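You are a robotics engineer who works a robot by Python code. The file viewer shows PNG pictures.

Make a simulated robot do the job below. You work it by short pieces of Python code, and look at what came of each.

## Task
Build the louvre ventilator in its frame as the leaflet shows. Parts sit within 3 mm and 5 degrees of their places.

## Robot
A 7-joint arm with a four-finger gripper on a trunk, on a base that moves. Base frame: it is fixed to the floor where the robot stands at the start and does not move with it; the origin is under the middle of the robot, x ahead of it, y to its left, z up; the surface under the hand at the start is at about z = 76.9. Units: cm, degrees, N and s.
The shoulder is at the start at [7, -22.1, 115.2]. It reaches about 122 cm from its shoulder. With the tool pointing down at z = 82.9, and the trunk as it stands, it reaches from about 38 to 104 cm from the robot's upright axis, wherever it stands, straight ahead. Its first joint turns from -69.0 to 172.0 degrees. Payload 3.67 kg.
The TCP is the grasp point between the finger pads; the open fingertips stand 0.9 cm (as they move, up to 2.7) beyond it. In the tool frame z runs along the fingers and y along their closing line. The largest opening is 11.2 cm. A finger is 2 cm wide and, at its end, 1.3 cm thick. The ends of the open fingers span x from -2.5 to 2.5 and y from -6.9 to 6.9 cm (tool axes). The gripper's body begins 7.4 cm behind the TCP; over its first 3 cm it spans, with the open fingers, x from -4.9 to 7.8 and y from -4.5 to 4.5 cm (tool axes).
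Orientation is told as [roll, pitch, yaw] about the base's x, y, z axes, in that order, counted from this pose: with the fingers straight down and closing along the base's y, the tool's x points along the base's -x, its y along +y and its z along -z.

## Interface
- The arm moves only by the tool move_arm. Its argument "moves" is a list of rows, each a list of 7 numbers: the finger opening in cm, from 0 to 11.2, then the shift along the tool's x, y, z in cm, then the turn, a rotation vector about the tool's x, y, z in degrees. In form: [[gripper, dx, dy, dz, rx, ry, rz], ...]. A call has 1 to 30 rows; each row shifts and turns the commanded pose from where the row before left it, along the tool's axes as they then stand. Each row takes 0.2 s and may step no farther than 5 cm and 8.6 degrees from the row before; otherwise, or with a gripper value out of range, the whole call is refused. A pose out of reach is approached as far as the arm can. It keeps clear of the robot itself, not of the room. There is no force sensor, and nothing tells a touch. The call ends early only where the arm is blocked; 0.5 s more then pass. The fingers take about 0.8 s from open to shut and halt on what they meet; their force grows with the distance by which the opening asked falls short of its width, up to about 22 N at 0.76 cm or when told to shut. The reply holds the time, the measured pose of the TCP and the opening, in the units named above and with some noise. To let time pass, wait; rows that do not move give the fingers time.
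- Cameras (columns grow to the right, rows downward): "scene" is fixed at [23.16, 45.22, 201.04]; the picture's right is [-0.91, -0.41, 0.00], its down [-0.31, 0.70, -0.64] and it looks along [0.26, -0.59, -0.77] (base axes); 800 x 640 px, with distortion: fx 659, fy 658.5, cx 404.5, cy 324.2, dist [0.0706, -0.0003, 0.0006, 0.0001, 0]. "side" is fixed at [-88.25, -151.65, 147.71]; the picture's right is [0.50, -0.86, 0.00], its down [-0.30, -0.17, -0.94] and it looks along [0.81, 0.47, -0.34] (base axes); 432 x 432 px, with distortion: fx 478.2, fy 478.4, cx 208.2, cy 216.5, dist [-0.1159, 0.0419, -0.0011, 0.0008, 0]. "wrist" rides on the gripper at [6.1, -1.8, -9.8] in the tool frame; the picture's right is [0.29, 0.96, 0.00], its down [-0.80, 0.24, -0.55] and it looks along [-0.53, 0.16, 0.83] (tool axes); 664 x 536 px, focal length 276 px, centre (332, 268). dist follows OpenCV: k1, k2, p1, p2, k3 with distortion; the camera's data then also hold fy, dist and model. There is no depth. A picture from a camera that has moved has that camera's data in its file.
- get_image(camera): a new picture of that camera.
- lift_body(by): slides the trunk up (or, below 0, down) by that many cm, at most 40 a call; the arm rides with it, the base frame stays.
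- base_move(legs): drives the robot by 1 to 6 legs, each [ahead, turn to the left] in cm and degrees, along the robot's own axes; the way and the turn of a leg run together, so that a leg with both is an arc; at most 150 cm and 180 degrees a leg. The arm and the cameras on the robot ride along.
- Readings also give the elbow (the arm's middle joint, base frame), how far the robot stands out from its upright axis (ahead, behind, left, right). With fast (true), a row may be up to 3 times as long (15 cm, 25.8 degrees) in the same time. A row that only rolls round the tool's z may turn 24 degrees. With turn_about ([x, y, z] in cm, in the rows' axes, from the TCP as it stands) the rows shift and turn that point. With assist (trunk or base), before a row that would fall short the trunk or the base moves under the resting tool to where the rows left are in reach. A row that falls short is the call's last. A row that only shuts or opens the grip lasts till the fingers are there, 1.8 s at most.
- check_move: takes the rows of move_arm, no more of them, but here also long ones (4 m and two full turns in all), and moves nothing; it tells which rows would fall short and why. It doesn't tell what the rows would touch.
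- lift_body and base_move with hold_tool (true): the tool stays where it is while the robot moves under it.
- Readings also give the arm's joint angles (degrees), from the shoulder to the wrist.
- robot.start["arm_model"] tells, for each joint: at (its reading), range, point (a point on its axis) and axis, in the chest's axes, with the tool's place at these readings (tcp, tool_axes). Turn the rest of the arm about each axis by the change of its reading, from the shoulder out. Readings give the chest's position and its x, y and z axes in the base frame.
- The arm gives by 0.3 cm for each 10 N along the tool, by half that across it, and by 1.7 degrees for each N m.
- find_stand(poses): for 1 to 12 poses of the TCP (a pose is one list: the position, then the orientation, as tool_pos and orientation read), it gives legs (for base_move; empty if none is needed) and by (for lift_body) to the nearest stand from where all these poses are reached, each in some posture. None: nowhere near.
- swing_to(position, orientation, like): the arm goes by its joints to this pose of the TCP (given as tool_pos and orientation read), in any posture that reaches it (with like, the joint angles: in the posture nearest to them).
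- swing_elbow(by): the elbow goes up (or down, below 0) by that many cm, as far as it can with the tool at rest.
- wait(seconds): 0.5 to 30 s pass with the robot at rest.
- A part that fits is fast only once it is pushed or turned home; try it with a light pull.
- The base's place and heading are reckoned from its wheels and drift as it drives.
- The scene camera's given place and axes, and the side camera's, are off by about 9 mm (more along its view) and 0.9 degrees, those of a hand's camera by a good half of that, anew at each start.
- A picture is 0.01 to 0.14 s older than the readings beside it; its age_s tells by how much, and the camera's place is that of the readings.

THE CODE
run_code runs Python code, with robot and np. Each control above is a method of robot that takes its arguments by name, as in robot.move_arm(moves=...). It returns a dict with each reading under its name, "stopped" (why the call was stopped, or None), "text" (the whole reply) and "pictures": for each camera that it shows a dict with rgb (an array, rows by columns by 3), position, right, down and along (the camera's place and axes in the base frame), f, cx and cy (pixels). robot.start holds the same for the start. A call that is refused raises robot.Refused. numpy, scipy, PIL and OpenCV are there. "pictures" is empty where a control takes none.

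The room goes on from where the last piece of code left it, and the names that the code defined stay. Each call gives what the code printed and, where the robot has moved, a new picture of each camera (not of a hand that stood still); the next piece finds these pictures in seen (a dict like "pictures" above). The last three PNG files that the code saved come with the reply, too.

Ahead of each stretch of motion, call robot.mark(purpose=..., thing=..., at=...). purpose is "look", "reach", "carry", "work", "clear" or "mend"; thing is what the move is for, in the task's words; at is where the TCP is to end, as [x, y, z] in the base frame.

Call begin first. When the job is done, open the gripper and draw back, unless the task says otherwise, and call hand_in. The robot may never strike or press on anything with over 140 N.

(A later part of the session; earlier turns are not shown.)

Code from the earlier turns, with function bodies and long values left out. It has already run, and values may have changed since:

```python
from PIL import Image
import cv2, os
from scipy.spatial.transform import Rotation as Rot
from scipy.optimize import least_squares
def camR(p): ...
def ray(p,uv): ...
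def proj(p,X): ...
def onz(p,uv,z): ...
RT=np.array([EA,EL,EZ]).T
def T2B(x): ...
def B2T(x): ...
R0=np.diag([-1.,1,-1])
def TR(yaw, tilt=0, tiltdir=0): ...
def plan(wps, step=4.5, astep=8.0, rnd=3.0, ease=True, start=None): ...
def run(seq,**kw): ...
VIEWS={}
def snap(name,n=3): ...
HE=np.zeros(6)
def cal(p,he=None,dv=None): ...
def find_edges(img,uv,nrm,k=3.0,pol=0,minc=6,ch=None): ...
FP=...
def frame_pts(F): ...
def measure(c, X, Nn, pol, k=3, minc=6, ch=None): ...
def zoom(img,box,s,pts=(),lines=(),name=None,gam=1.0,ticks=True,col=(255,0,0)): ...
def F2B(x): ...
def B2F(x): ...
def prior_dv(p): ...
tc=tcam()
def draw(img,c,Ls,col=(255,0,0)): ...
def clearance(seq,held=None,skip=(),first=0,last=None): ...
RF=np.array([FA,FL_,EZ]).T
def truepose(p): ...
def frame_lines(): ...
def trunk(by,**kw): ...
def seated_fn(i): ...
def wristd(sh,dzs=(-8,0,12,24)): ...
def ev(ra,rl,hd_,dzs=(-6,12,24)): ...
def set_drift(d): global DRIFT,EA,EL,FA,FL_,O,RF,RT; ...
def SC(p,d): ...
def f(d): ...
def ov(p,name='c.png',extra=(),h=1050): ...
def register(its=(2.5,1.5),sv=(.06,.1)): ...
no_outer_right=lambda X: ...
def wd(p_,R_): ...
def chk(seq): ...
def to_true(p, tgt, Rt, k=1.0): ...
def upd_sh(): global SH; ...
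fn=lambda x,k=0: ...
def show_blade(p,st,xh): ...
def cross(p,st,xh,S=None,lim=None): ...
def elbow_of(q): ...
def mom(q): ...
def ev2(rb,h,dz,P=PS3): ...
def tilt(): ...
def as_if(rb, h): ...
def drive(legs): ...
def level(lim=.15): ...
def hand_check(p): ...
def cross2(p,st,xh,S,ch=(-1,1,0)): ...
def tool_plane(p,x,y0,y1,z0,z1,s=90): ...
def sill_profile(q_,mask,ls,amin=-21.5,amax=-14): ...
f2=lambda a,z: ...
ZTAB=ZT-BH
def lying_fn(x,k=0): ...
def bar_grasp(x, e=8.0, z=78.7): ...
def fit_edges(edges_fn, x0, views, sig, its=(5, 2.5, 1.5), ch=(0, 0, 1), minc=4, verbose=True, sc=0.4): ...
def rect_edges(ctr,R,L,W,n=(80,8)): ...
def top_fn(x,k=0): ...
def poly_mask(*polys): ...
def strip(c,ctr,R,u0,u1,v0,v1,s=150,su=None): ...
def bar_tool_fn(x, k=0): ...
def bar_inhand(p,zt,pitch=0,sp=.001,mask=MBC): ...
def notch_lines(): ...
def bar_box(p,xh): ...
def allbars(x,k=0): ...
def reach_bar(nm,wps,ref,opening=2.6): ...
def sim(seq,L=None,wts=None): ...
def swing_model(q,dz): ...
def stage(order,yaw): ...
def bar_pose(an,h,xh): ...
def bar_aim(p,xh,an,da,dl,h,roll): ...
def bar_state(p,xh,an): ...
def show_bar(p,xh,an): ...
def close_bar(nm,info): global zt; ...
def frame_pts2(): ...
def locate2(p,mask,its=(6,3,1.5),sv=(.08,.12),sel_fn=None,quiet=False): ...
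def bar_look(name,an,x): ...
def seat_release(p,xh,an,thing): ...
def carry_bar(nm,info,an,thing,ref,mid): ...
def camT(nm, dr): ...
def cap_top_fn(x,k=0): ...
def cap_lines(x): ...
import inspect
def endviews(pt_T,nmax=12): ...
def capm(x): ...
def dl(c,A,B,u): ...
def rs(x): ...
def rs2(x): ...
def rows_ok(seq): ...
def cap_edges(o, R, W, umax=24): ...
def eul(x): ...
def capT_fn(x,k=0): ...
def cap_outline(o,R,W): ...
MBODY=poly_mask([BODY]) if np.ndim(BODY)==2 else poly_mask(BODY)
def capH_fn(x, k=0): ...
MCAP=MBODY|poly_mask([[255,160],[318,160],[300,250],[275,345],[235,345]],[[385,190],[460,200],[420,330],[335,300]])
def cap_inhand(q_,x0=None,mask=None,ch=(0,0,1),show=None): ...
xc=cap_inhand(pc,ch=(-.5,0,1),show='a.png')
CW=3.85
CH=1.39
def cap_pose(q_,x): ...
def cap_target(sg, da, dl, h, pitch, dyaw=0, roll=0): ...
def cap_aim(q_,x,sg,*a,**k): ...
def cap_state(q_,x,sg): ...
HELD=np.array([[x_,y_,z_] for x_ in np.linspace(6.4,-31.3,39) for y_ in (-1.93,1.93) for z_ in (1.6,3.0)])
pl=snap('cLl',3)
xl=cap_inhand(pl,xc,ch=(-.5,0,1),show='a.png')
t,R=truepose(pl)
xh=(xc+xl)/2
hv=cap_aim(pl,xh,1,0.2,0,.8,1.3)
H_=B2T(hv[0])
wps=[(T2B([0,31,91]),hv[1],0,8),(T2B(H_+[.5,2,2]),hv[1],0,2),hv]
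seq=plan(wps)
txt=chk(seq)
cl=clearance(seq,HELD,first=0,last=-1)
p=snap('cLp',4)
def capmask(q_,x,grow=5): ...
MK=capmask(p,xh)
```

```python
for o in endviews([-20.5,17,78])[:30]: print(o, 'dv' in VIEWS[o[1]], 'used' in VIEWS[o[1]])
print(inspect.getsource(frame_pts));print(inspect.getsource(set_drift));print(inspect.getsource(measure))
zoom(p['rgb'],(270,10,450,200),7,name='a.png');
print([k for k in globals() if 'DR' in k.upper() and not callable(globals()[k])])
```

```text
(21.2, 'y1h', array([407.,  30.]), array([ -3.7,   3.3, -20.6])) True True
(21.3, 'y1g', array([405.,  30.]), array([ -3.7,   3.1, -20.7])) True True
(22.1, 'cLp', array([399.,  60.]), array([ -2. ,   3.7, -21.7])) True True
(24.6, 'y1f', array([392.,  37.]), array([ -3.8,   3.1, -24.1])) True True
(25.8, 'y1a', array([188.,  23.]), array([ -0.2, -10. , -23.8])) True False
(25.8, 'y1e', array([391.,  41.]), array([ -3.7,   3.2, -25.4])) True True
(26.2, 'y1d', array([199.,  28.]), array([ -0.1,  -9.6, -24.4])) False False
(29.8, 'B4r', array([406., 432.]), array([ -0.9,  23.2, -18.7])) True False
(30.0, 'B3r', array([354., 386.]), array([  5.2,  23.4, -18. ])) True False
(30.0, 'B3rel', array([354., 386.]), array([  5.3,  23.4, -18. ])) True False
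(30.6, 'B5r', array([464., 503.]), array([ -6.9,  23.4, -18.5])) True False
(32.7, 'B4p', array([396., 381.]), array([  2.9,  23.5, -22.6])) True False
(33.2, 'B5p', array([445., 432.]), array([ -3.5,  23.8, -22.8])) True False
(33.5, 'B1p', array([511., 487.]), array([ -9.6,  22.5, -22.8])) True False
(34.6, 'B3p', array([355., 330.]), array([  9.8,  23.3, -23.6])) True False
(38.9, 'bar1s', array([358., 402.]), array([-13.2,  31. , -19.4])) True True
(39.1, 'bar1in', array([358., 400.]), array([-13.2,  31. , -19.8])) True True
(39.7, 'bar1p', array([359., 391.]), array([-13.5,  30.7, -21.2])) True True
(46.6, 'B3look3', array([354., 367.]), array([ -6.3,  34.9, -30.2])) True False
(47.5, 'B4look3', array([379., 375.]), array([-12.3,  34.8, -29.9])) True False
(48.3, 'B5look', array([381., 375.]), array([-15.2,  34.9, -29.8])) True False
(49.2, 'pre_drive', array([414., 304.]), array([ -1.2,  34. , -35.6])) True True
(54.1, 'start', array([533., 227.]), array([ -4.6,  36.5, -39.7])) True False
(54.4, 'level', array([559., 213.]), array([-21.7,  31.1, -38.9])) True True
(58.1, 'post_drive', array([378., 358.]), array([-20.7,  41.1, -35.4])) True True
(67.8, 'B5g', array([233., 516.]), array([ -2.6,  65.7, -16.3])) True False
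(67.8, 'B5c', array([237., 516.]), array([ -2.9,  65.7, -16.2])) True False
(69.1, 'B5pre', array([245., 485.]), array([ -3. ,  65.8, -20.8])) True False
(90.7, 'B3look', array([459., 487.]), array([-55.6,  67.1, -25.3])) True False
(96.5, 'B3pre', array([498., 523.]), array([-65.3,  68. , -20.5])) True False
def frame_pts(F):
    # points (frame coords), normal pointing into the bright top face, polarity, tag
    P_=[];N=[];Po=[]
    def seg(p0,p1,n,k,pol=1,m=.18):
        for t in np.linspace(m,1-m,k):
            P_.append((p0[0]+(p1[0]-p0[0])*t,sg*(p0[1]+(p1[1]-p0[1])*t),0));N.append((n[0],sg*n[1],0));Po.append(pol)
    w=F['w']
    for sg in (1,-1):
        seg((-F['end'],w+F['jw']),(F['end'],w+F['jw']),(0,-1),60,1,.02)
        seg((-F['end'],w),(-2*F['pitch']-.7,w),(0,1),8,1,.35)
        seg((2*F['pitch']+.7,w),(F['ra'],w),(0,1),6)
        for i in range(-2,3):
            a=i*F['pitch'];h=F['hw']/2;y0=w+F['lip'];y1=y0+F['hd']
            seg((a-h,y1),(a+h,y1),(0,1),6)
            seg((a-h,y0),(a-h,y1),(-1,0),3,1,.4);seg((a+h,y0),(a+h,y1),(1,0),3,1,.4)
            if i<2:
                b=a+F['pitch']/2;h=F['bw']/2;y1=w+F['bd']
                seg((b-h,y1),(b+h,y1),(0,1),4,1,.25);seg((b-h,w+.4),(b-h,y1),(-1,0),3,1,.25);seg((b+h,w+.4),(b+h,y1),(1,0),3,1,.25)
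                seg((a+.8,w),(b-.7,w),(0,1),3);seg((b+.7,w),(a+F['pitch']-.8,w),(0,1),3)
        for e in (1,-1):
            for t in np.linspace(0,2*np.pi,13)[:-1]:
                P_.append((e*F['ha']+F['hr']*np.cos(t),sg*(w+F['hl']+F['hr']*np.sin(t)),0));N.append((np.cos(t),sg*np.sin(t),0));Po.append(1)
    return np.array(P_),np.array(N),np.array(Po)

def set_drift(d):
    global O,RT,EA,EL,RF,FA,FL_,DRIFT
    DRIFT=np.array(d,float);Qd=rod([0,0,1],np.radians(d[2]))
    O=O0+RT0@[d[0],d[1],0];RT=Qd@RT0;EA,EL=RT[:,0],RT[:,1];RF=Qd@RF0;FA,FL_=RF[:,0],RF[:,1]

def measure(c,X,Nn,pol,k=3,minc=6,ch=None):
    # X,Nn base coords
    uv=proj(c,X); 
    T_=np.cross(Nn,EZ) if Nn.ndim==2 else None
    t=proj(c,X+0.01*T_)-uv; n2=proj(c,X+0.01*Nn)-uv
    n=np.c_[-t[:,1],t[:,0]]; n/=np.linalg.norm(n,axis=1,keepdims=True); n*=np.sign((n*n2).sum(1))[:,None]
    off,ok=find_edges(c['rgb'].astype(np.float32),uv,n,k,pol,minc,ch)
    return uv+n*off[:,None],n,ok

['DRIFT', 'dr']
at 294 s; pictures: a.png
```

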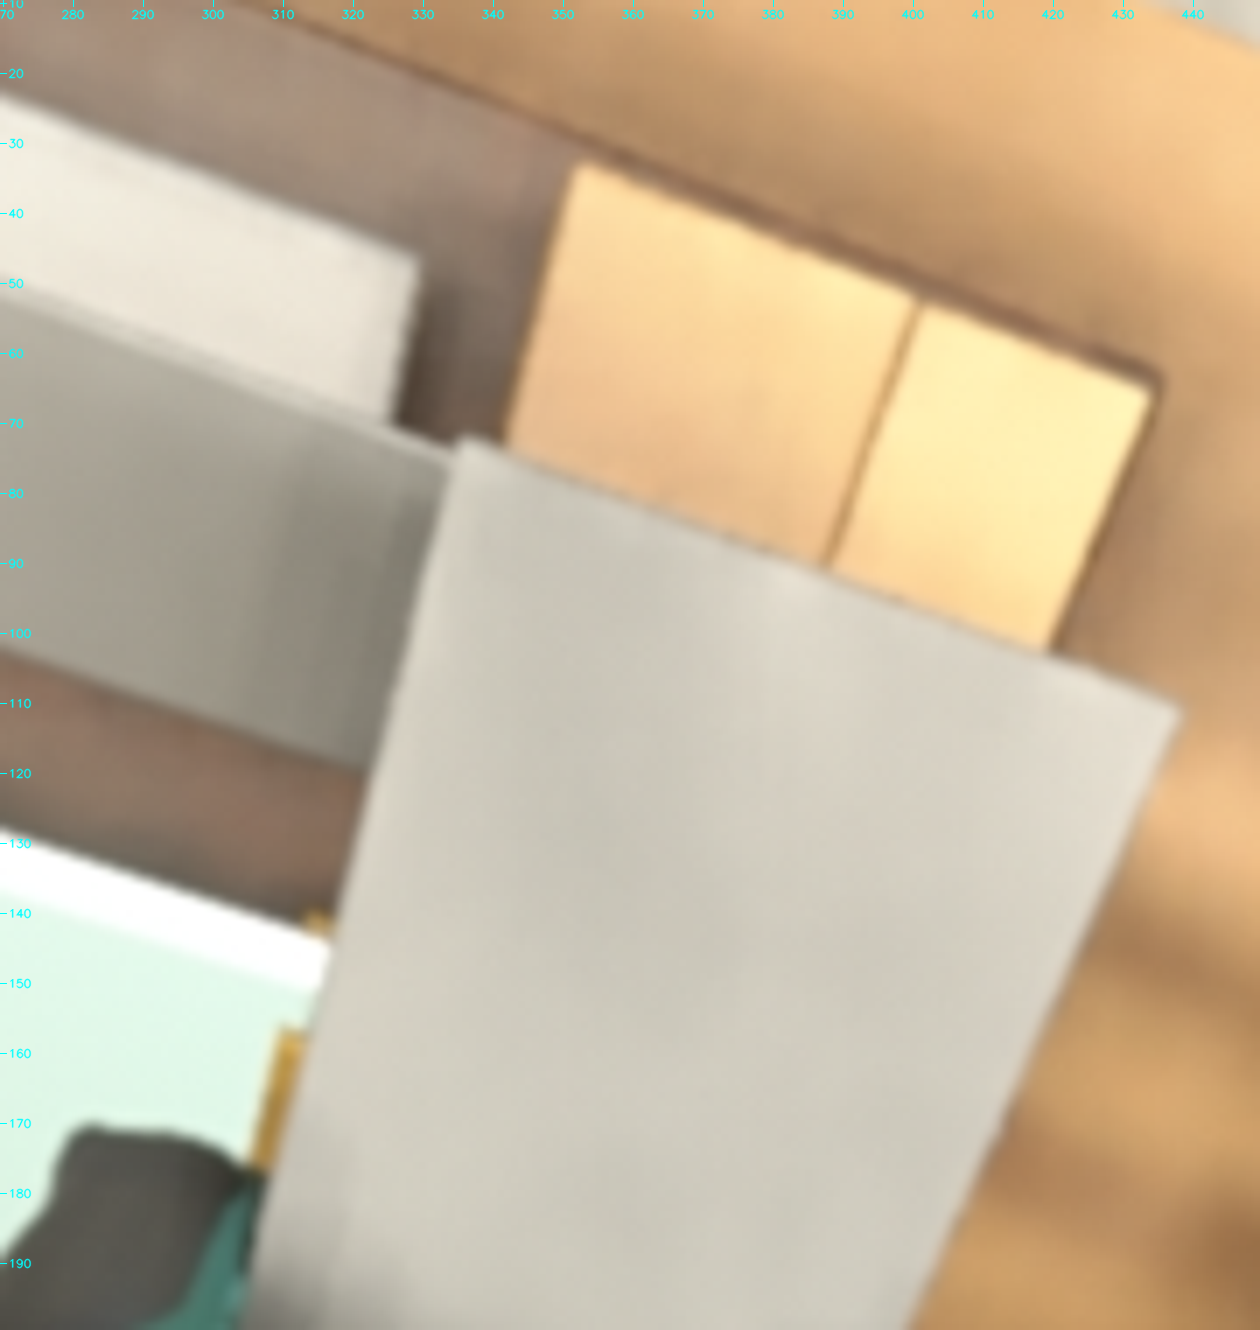

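```python
def big(c,name,lines=(),pts=(),s=2.5,h=1100):
    im=draw(np.array(Image.fromarray(c['rgb']).resize((int(664*s),int(536*s)),Image.BICUBIC)),dict(c,f=c['f']*s,cx=(c['cx']+.5)*s-.5,cy=(c['cy']+.5)*s-.5),list(lines),(255,0,0))
    for u in pts: cv2.circle(im,(int(round(((u[0]+.5)*s-.5)*16)),int(round(((u[1]+.5)*s-.5)*16))),48,(0,0,255),1,cv2.LINE_AA,4)
    Image.fromarray(im[:h]).save(name)
def circ(a,l,r=.4,z=0): th=np.linspace(0,2*np.pi,25);return F2B(np.c_[a+r*np.cos(th),l+r*np.sin(th),np.full(25,z)])
HOLES=[circ(a_*17.823,l_*15.988) for a_ in(1,-1) for l_ in (1,-1)]
big(camT('y1h',[0,0,0]),'a.png',frame_lines()+HOLES)
big(camT('y1e',[0,0,0]),'b.png',frame_lines()+HOLES)
```

```text
at 294 s; pictures: a.png, b.png
```

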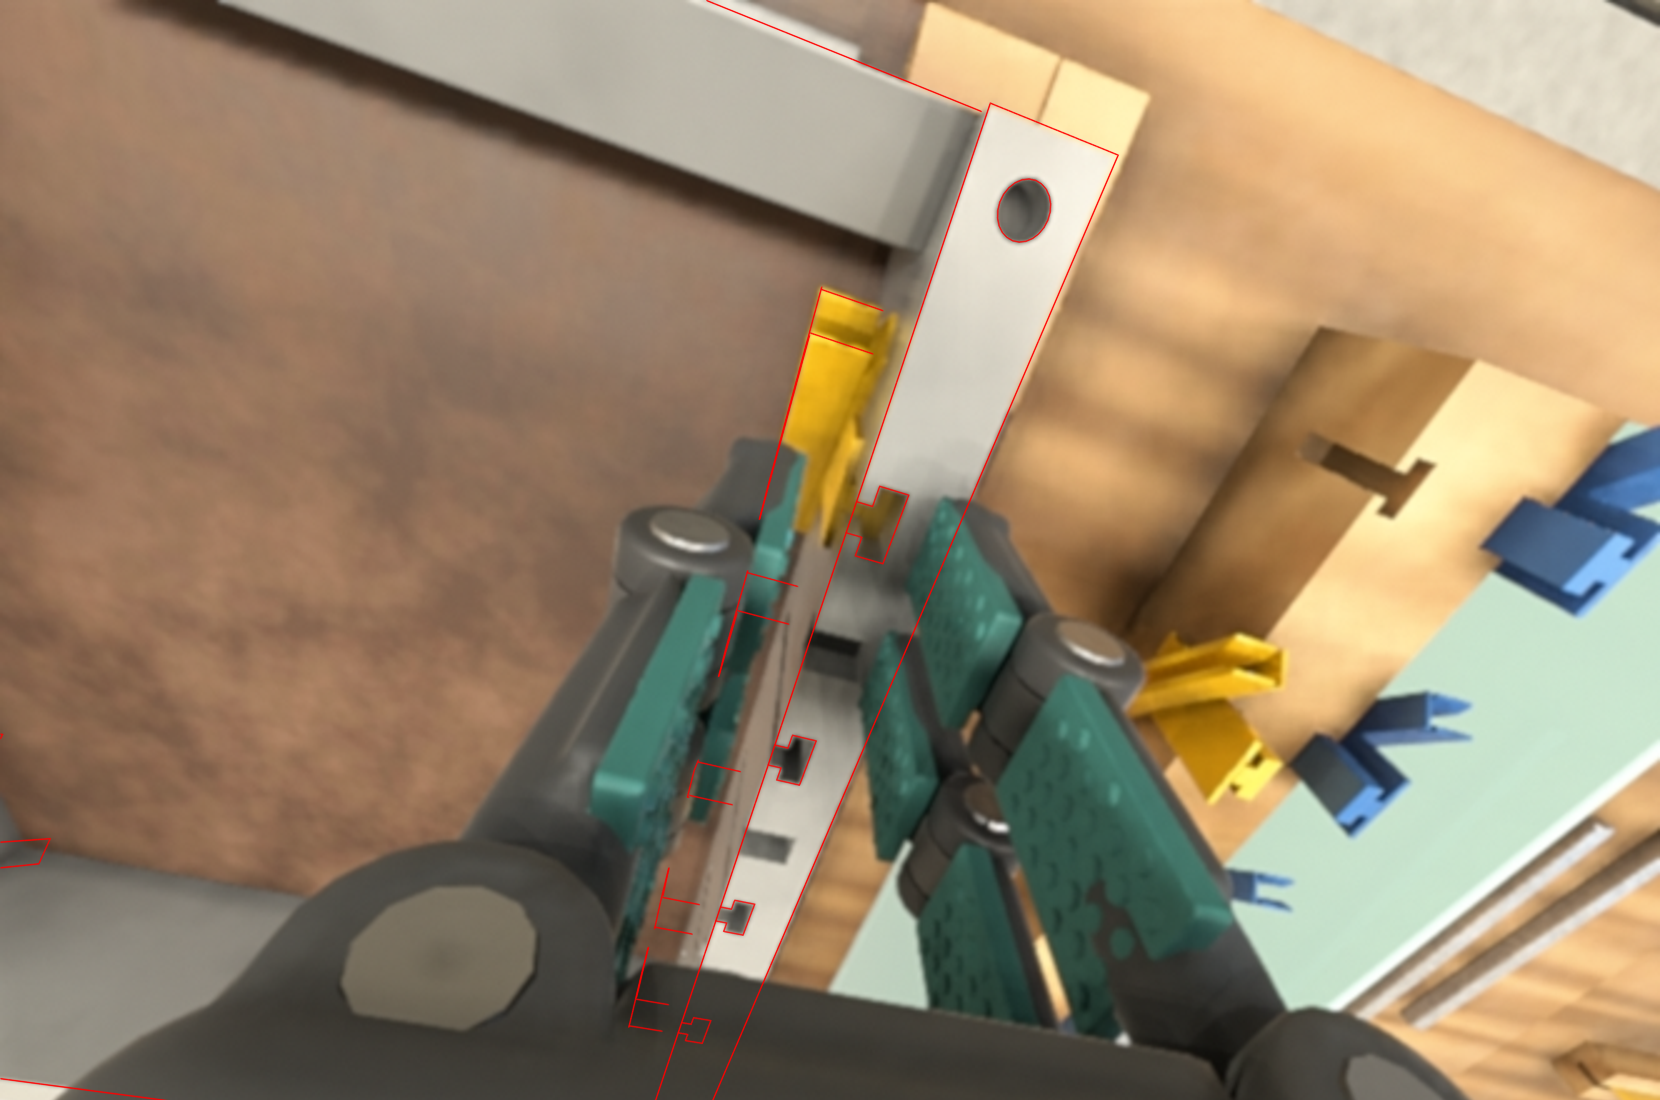

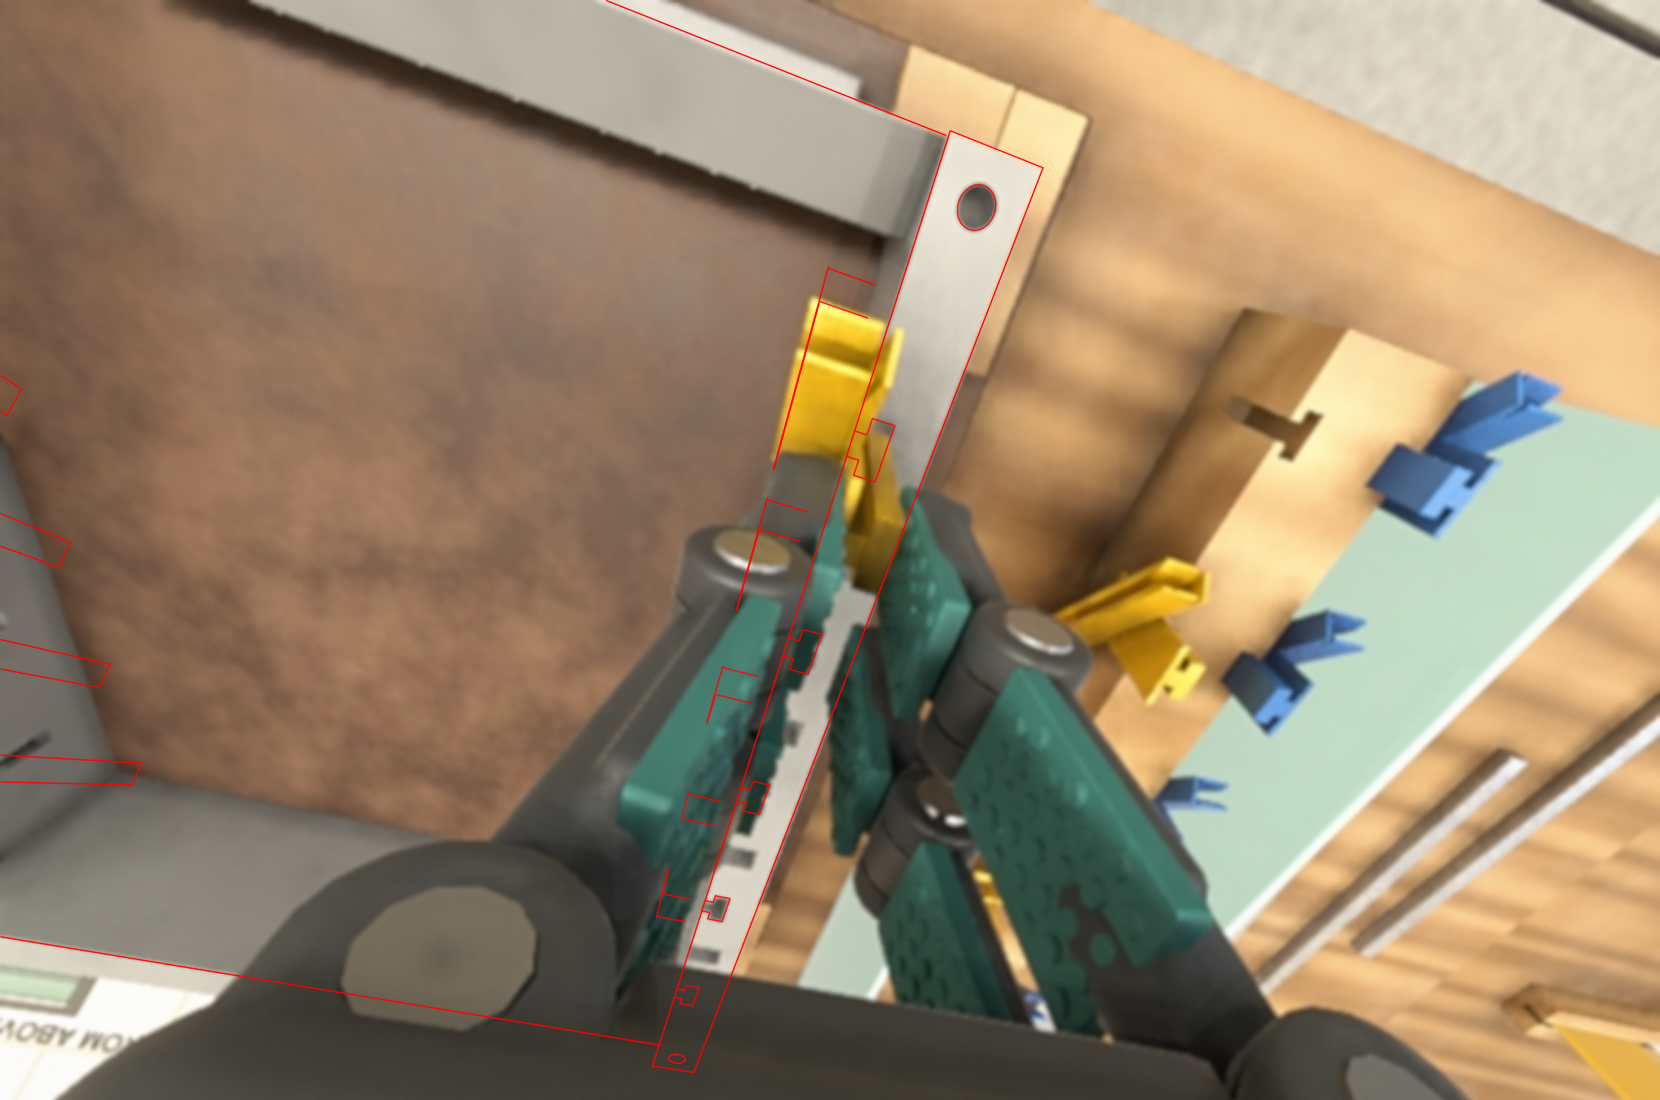

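```python
OLD={n:camT(n,[0,0,0]) for n in ('y1h','y1g','y1f','y1e','y1a')}
cn=cal(p,HE,p['dv'])
def tri2(obs):
    A=np.zeros((3,3));b=np.zeros(3)
    for c_,u in obs:
        d=ray(c_,np.array([u],float))[0];d/=np.linalg.norm(d);P_=np.eye(3)-np.outer(d,d);A+=P_;b+=P_@c_['position']
    X=np.linalg.solve(A,b);return B2F(X),[np.round(proj(c_,X[None])[0]-u,1) for c_,u in obs]
for nm,us in dict(A=[(352,32.3),(364.5,18),(371.5,1)],B=[(434.3,65.3),(435,47.5),(460,38)],S=[(401,52.5),(406.5,35.5),(424.5,23)],Fl=[(329.6,46.3),(344,32),(343.5,18.5)],Rt=[(552.5,163),(540,131.5),(590,144)],Rb=[(503,146),(498,123),(528,130)]).items():
    print(nm,*tri2(list(zip([cn,OLD['y1e'],OLD['y1h']],us))))
big(OLD['y1a'],'a.png',frame_lines()+HOLES)
```

```text
A [-20.77   13.991  -5.661] [array([0.5, 0.2]), array([-0.1,  0.4]), array([-0.4, -0.7])]
B [-20.858  19.014  -6.123] [array([ 0.5, -0.1]), array([-0.4, -0.1]), array([0. , 0.3])]
S [-20.765  16.847  -5.619] [array([ 0.5, -0. ]), array([-0.5,  0.1]), array([ 0.1, -0.1])]
Fl [-19.945  12.936  -6.949] [array([-0.2, -0. ]), array([-0.4, -0.3]), array([0.7, 0.4])]
Rt [-18.472  27.723  -3.987] [array([ 1.1, -0.9]), array([-1. ,  0.3]), array([0.1, 0.6])]
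Rb [-18.382  27.298  -9.089] [array([ 1. , -1.1]), array([-1.1,  0. ]), array([0.3, 1.2])]
at 294 s; pictures: a.png
```

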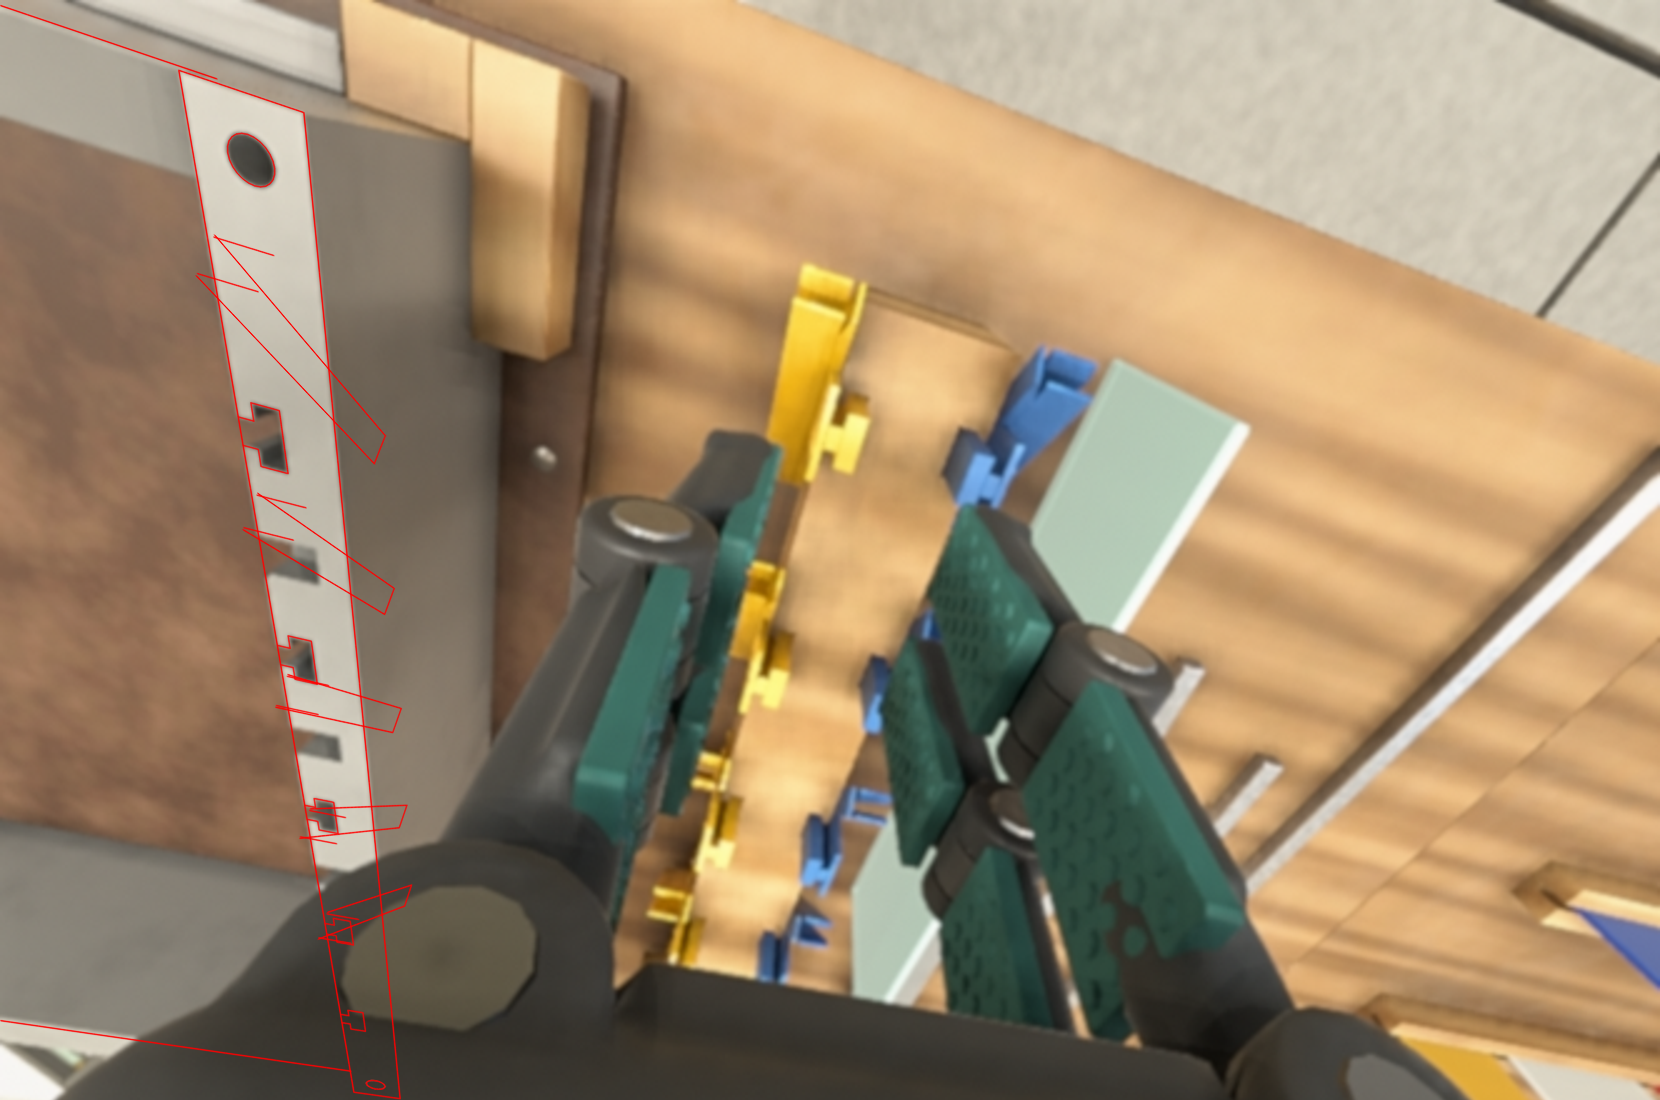

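```python
def seg(A,B,N,n): 
    A,B=np.array(A,float),np.array(B,float);t=np.linspace(0,1,n)[:,None];return A+(B-A)*t,np.tile((B-A)/np.linalg.norm(B-A),(n,1)),np.tile(N,(n,1)).astype(float)
def marksL(g):
    zb,ab,lbi,lbo,zf,af,lf,zr,ar,lr,yr,zs,as_,at,yt=g;yr=np.radians(yr);yt=np.radians(yt);zt=ZTAB-FP['z0']
    S=[seg([ab,lbi+.3,zb],[ab,16.6,zb],[1,0,0],12),seg([ab,17.4,zb],[ab,lbo-.3,zb],[1,0,0],8),seg([ab+.25,lbi,zb],[-19.2,lbi,zb],[0,1,0],14),seg([ab+.25,lbo,zb],[-19.3,lbo,zb],[0,-1,0],14),
       seg([af,7,zf],[af,lf-.3,zf],[1,0,0],14),seg([af+.2,lf,zf],[-19.3,lf,zf],[0,-1,0],6),seg([as_,0,zs],[as_,12.3,zs],[-1,0,0],24),
       seg([ar+.3,lr+yr*.3,zr],[ar+1.7,lr+yr*1.7,zr],[0,1,0],10),seg([ar+4.5,lr+yr*4.5,zr],[ar+6.5,lr+yr*6.5,zr],[0,1,0],8),seg([ar,lr,zr-.5],[ar,lr,-9.3],[-1,0,0],12),seg([at,22,zt],[at-yt*16,38,zt],[-1,0,0],24)]
    return [np.vstack(a) for a in zip(*S)]
def shiftcam(c_,d):
    Q_=Rot.from_rotvec(RT@d[3:],degrees=True).as_matrix();return dict(c_,position=c_['position']+RT@d[:3],right=Q_@c_['right'],down=Q_@c_['down'],along=Q_@c_['along'])
def edge_obs(c_,X,T_,N_,kk,mask=None,ch=(.2,.3,.5),minc=4):
    X=F2B(X);T_=T_@RF.T;N_=N_@RF.T
    uv=proj(c_,X);t=proj(c_,X+T_*.01)-uv;nn=np.c_[-t[:,1],t[:,0]];nn/=np.linalg.norm(nn,axis=1,keepdims=True);nn*=np.sign((nn*(proj(c_,X+N_*.01)-uv)).sum(1))[:,None]
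    vis=((X-c_['position'])@c_['along']>1)&(uv[:,0]>4)&(uv[:,0]<659)&(uv[:,1]>4)&(uv[:,1]<531)
    if mask is not None: vis[vis]=~mask[uv[vis,1].round().astype(int),uv[vis,0].round().astype(int)]
    sel=np.where(vis)[0]
    if not len(sel): return sel,uv[sel],nn[sel]
    off,ok=find_edges(c_['rgb'].astype(np.float32),uv[sel],nn[sel],kk,np.ones(len(sel)),minc,ch);return sel[ok],(uv[sel]+nn[sel]*off[:,None])[ok],nn[sel][ok]
Xf0,Nf0,_=frame_pts(FP);Tf0=np.cross(Nf0,[0,0,1.])
# near end edges of the jambs too
def BA(marks,g0,sg0,old,omasks,new,nmasks,its=(5,2.5,1.5)):
    cams=old+[cal(q_,HE,prior_dv(q_)) for q_ in new];masks=omasks+nmasks;no=len(old);ng=len(g0)
    x=np.r_[g0,np.zeros(6*len(cams))]
    for kk in its:
        M=[]
        for j,c_ in enumerate(cams):
            cj=shiftcam(c_,x[ng+6*j:ng+6*j+6]);m=[edge_obs(cj,*marks(x[:ng]),kk,masks[j])]
            if j<no: m.append(edge_obs(cj,Xf0,Tf0,Nf0,min(kk,2),masks[j],(.33,.33,.33),6))
            M.append(m)
        def res(x):
            o=[];X=[F2B(marks(x[:ng])[0]),F2B(Xf0)]
            for j,c_ in enumerate(cams):
                cj=shiftcam(c_,x[ng+6*j:ng+6*j+6]);o.append([((proj(cj,X[i][m[0]])-m[1])*m[2]).sum(1) if len(m[0]) else np.zeros(0) for i,m in enumerate(M[j])])
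            return o
        sc=max(.3,kk/4)
        def f(x):
            e=np.concatenate([np.concatenate(r) for r in res(x)]);return np.r_[np.sign(e)*np.sqrt(np.log1p((e/sc)**2))*.8,(x[:ng]-g0)/sg0,x[ng:]/np.tile([.12,.12,.12,.15,.15,.15],len(cams))]
        s=least_squares(f,x,x_scale=.1);x=s.x
    sd=np.sqrt(np.diag(np.linalg.pinv(s.jac.T@s.jac)))
    print('g',x[:ng],'\nsd',sd[:ng])
    for j,r in enumerate(res(x)): print(j,[(len(e),round(float(np.median(np.abs(e))),2) if len(e) else 0) for e in r],x[ng+6*j:ng+6*j+6],sd[ng+6*j:ng+6*j+6] if j>=no else '')
    for j,q_ in enumerate(new):
        d=x[ng+6*(no+j):ng+6*(no+j)+6];setcam(q_,shiftcam(cams[no+j],d));q_['used']=M[no+j][0][1]
    return x[:ng],M
def setcam(q_,cj):
    s=least_squares(lambda dv:np.r_[cal(q_,HE,dv)['position']-cj['position'],(camR(cal(q_,HE,dv))-camR(cj)).ravel()*30],prior_dv(q_));q_['dv']=s.x
at0=B2F(onz(cn,np.array([[560.,60.]]),ZTAB))[0];print(at0,B2F(onz(cn,np.array([[420.,3.],[650,97]]),ZTAB)),B2F(onz(cn,np.array([[270.,102.],[100,44]]),FP['z0']-8.5)))
print(tri2([(cn,(322,119.5)),(OLD['y1e'],(345,89)),(OLD['y1h'],(355,95))]))
print(B2F(onz(OLD['y1h'],np.array([[366.,100.],[88,1]]),FP['z0']-8.5)),B2F(onz(OLD['y1e'],np.array([[361.,95.],[100,1]]),FP['z0']-8.5)))
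print(tri2([(OLD['y1h'],(366,100)),(OLD['y1e'],(361,95))]))
```

```text
[-24.091  28.1   -10.012] [[-23.854  17.64  -10.012]
 [-24.251  35.915 -10.012]] [[-15.973   9.847  -8.5  ]
 [-15.929  -0.885  -8.5  ]]
(array([-16.953,  13.801,   1.198]), [array([4.2, 5.9]), array([ 1.1, -1.9]), array([-6.1, -4.4])])
[[-16.81   15.54   -8.5  ]
 [-16.724  -1.09   -8.5  ]] [[-16.884  15.464  -8.5  ]
 [-16.767  -3.683  -8.5  ]]
(array([-16.852,  15.107,  -4.5  ]), [array([ 0.3, -0.4]), array([-0.2,  0.3])])
at 294 s; pictures: none, as the robot has not moved
```

```python
g0=np.array([-5.8,-20.8,14.0,19.0,-6.95,-19.95,12.94,-4.0,-18.47,27.72,0,-1.4,-16.85,-23.95,1.24]);sg0=np.array([.6,.3,.3,.3,.8,.3,.3,.3,.3,.3,1,1,.2,.4,.5])
FING=poly_mask([[285,170],[325,175],[320,250],[275,390],[160,345],[240,200]],[[360,192],[405,200],[460,255],[530,410],[345,410],[340,260]])|MBODY
FING2=poly_mask([[300,110],[365,120],[395,200],[450,250],[500,410],[180,345],[265,205],[300,180]])|MBODY
FING3=poly_mask([[275,165],[300,100],[350,105],[350,200],[470,250],[510,410],[160,345],[225,200]])|MBODY
names=('y1h','y1g','y1f','y1e','y1a')
gL,M=BA(marksL,g0,sg0,[OLD[n] for n in names],[FING,FING2,FING2,FING2,FING3],[p],[MK])
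print(p['dv']-prior_dv(p));cap_state(p,xh,1)
big(cal(p,HE,p['dv']),'a.png',HOLES,p['used'],h=700);big(OLD['y1e'],'b.png',HOLES,M[3][0][1],h=700);big(OLD['y1a'],'c.png',HOLES,M[4][0][1],h=700)
```

```text
g [ -6.659 -21.009  14.032  19.163  -8.126 -20.14   12.957  -3.969 -18.518  27.692  -0.012  -2.227 -16.812 -23.984  -0.037] 
sd [0.031 0.011 0.009 0.011 0.132 0.02  0.016 0.076 0.011 0.062 0.104 0.074 0.005 0.013 0.038]
0 [(110, 0.06), (93, 0.14)] [ 0.012 -0.013  0.02   0.03   0.068  0.015] 
1 [(111, 0.07), (34, 0.23)] [-0.017  0.03   0.059  0.011  0.072  0.017] 
2 [(128, 0.09), (42, 0.14)] [ 0.043  0.03   0.004  0.095  0.077 -0.007] 
3 [(134, 0.09), (45, 0.14)] [ 0.022 -0.014  0.022  0.04   0.087  0.033] 
4 [(70, 0.2), (127, 0.1)] [-0.012  0.044 -0.095 -0.255 -0.091  0.027] 
5 [(144, 0.08)] [ 0.048  0.016  0.019  0.102  0.139 -0.03 ] [0.027 0.036 0.026 0.102 0.079 0.032]
[ 0.026  0.029  0.008  0.102  0.139 -0.03 ]
near pin tip [0.028 0.163 0.987] far pin tip [0.021 0.298 1.684] roll 0.37
at 294 s; pictures: a.png, b.png, c.png
```

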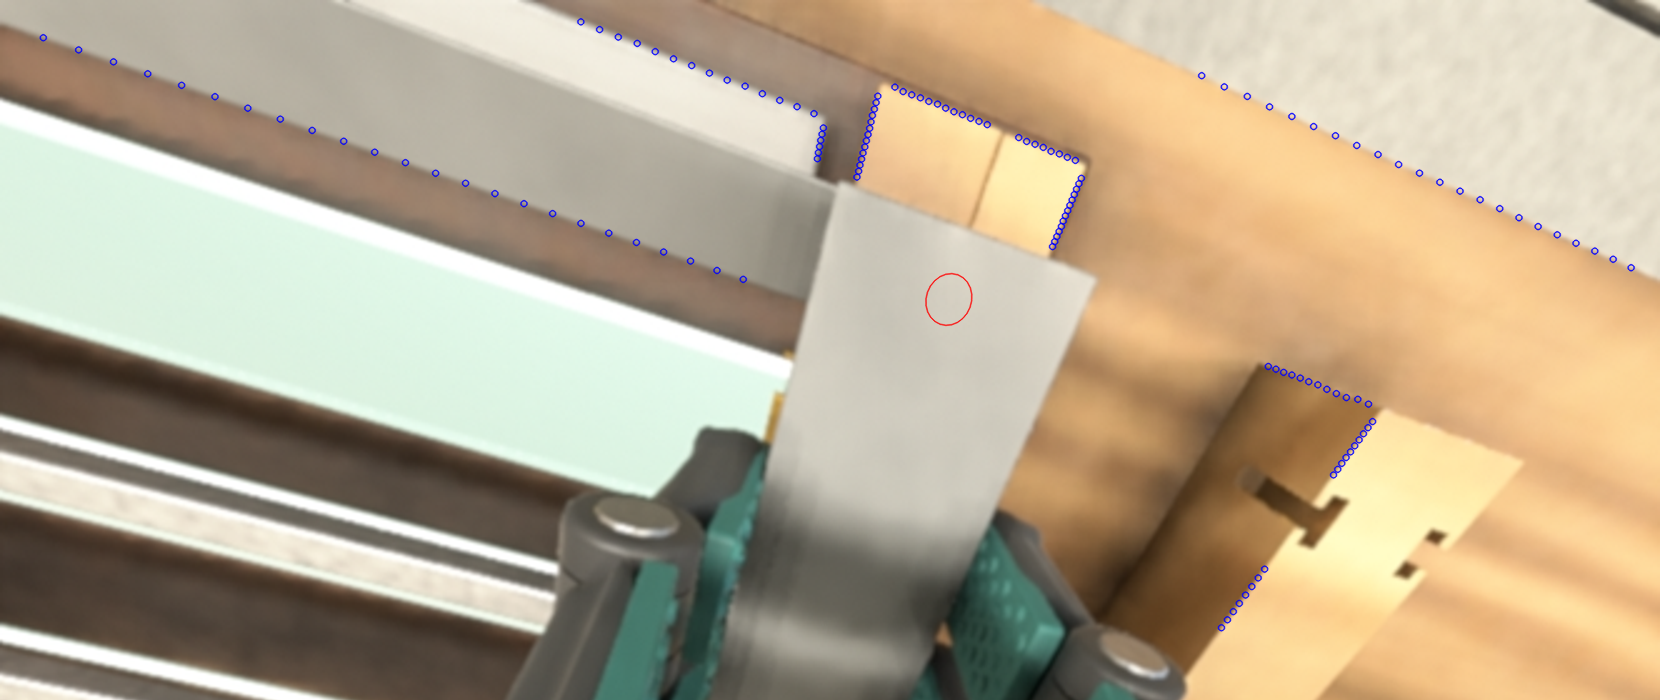

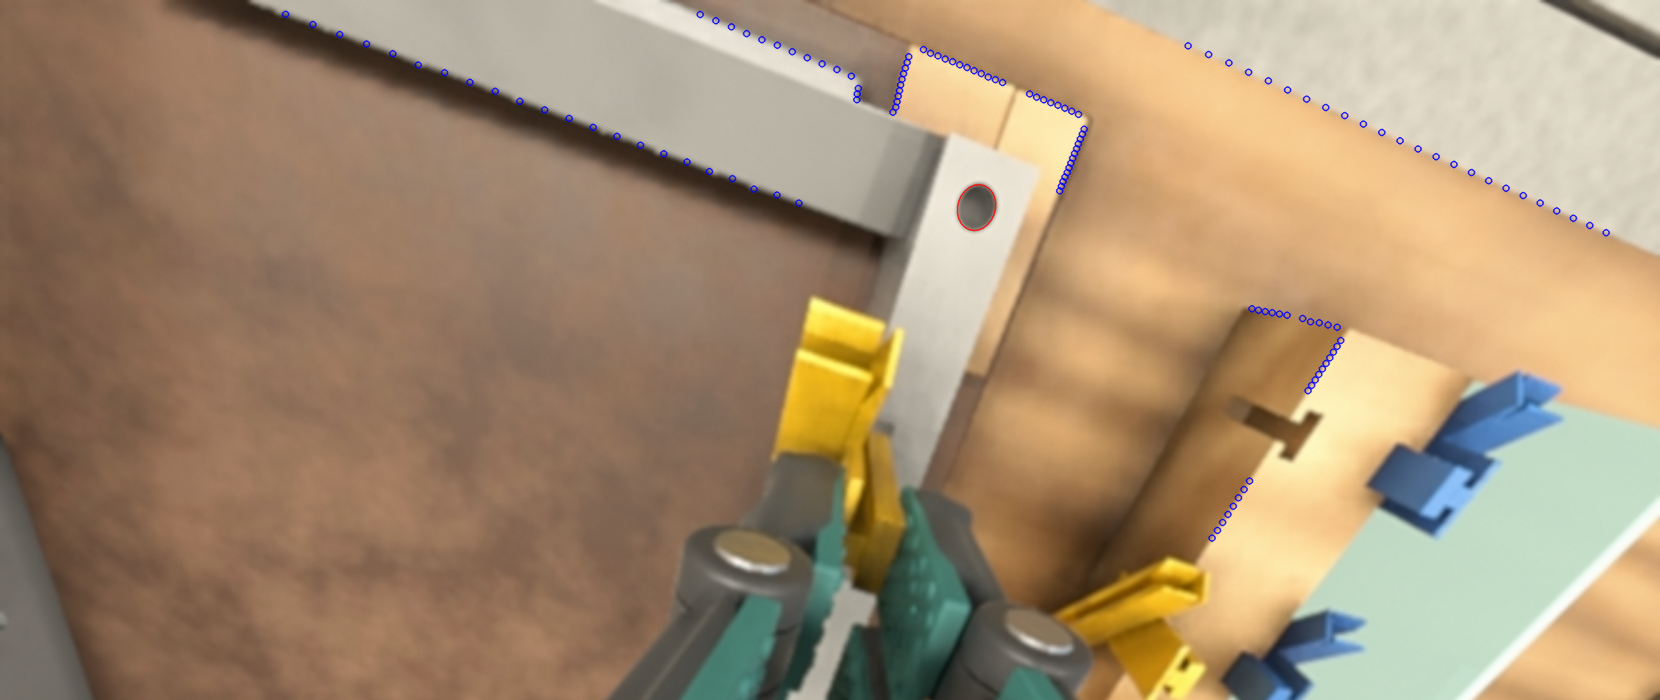

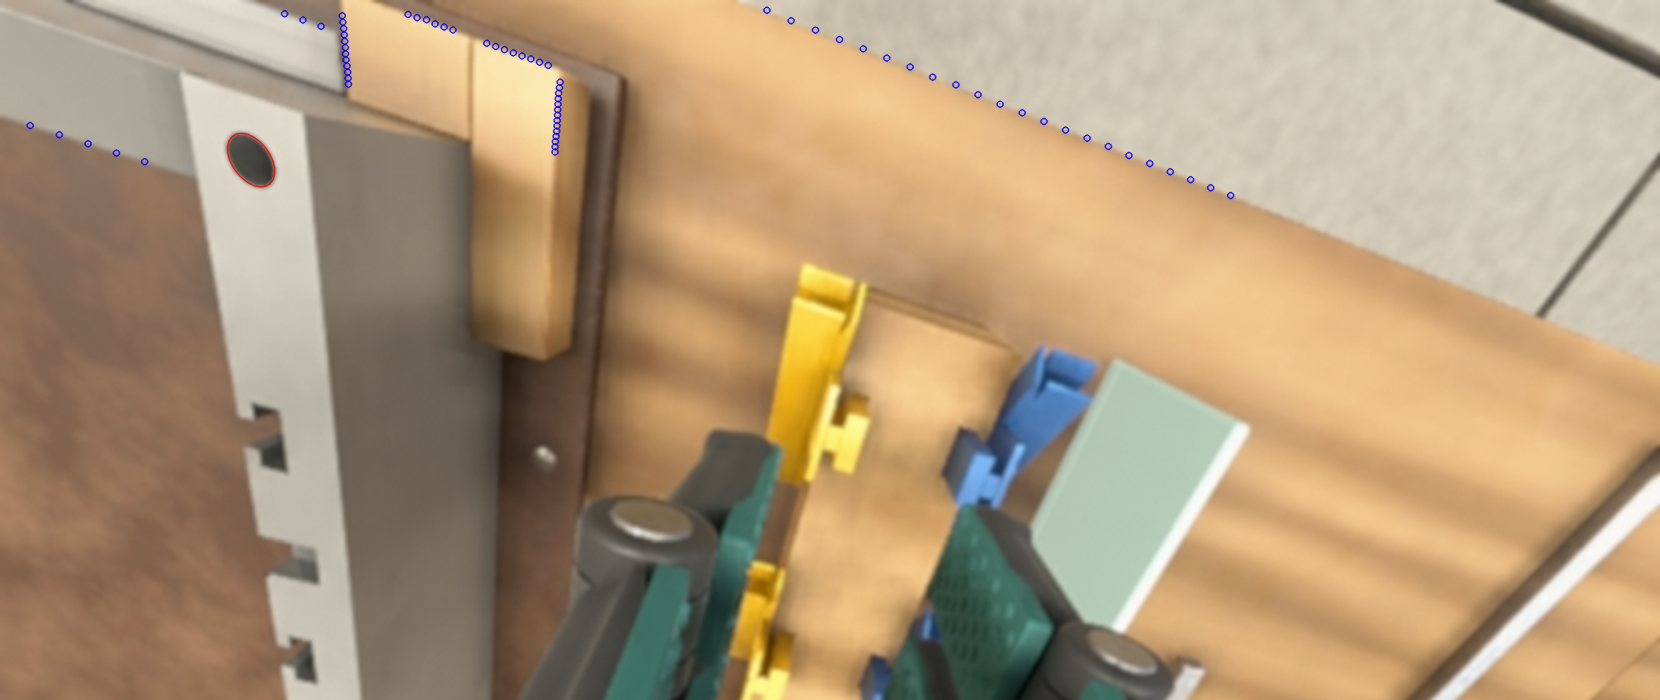

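```python
def locM(q_,marks,g,mask,its=(3,1.5),sv=(.08,.12)):
    X,T_,N_=marks(g);d0=prior_dv(q_);dv=d0.copy();XB=F2B(X)
    for kk in its:
        sel,uv,n=edge_obs(cal(q_,HE,dv),X,T_,N_,kk,mask);sc=max(.3,kk/4)
        r=lambda d:((proj(cal(q_,HE,d),XB[sel])-uv)*n).sum(1)
        s=least_squares(lambda d:np.r_[np.sign(r(d))*np.sqrt(np.log1p((r(d)/sc)**2))*.8,(d-d0)/np.repeat(sv,3)],dv,x_scale=.1);dv=s.x
    q_['dv']=dv;q_['used']=uv;print('locM',len(sel),round(float(np.median(np.abs(r(dv)))),2),dv-d0)
x2=cap_inhand(p,xh,mask=MCAP|poly_mask([[280,40],[340,60],[320,170],[280,170]]),ch=(-.3,.3,1))
run([cap_aim(p,xh,1,0,0,.22,1.3,.03)])
p2=snap('cLp2',4);locM(p2,marksL,gL,MK);cap_state(p2,xh,1)
big(cal(p2,HE,p2['dv']),'a.png',HOLES,p2['used'],h=700)
```

```text
fit [ 6.351 -0.009  1.593  0.125 -0.42   0.06   3.869] sd [0.005 0.041 0.122 0.149 0.445 0.3   0.002] [(83, 0.13)]
t 294.5 T [-12.493  15.133  89.24 ] err [-0.677  0.087  0.413] rot [ 0.272  0.003 -0.69 ] g 3.83 q [117, -8, -20, 138, -48, 28, 97] chest 134.03 
locM 141 0.08 [-0.042  0.068  0.028  0.032  0.13   0.043]
near pin tip [-0.152  0.136  0.228] far pin tip [-0.163 -0.024  1.073] roll -0.16
at 294 s; pictures: scene, wrist, side, a.png
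```

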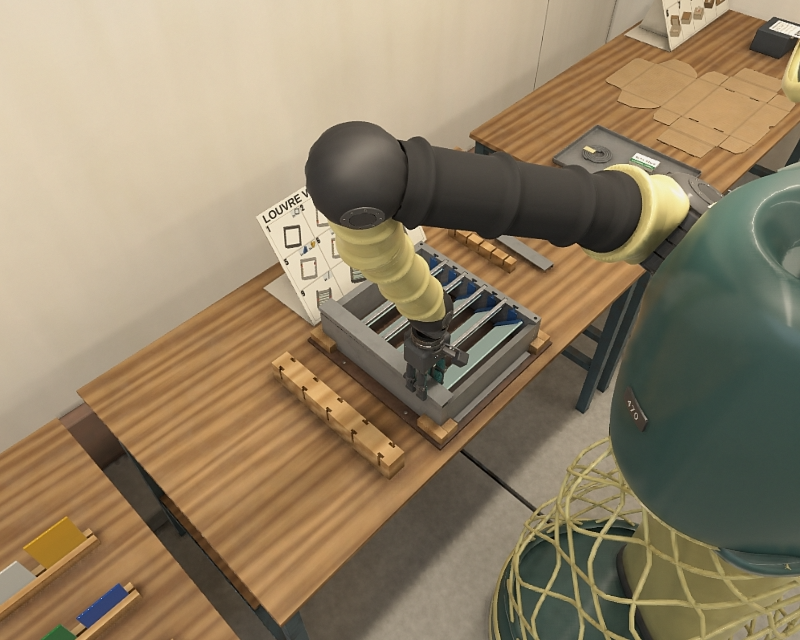

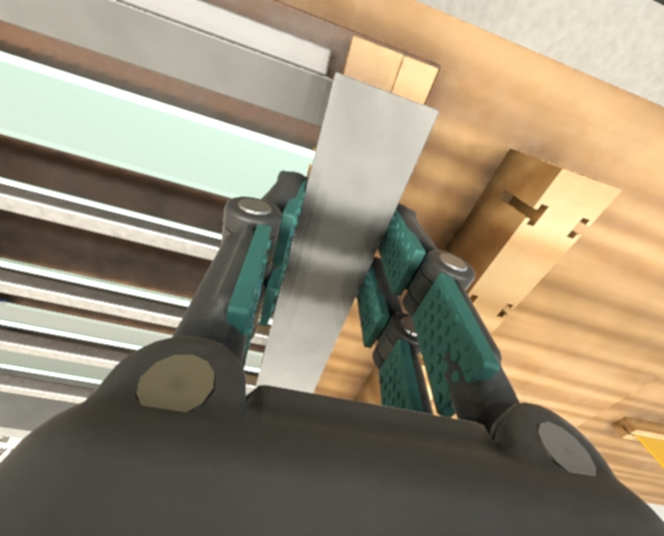

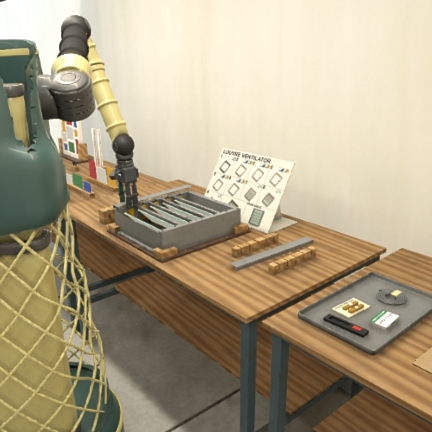

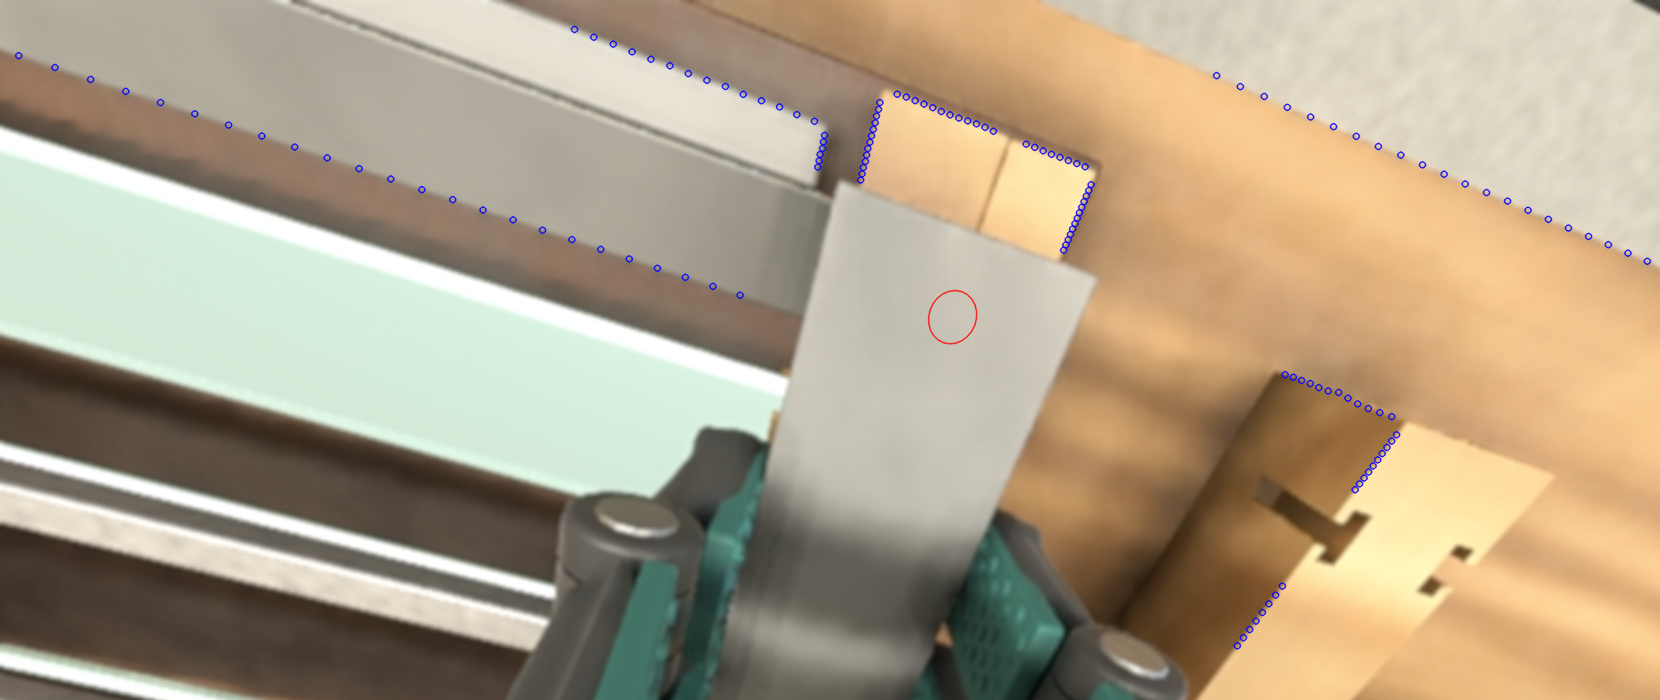

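```python
run([cap_aim(p2,xh,1,0,0,.05,1.3,0)])
p3=snap('cLp3',4);locM(p3,marksL,gL,MK);cap_state(p3,xh,1)
big(cal(p3,HE,p3['dv']),'a.png',HOLES,p3['used'],h=700)
```

```text
t 295.1 T [-12.302  15.024  89.08 ] err [-0.645  0.099  0.438] rot [ 0.209  0.147 -0.45 ] g 3.83 q [117, -8, -21, 138, -48, 28, 96] chest 134.08 
locM 141 0.1 [-0.016  0.04   0.04  -0.004  0.185  0.026]
near pin tip [-0.055 -0.074  0.109] far pin tip [-0.063  0.086  0.823] roll -0.07
at 295 s; pictures: scene, wrist, side, a.png
```

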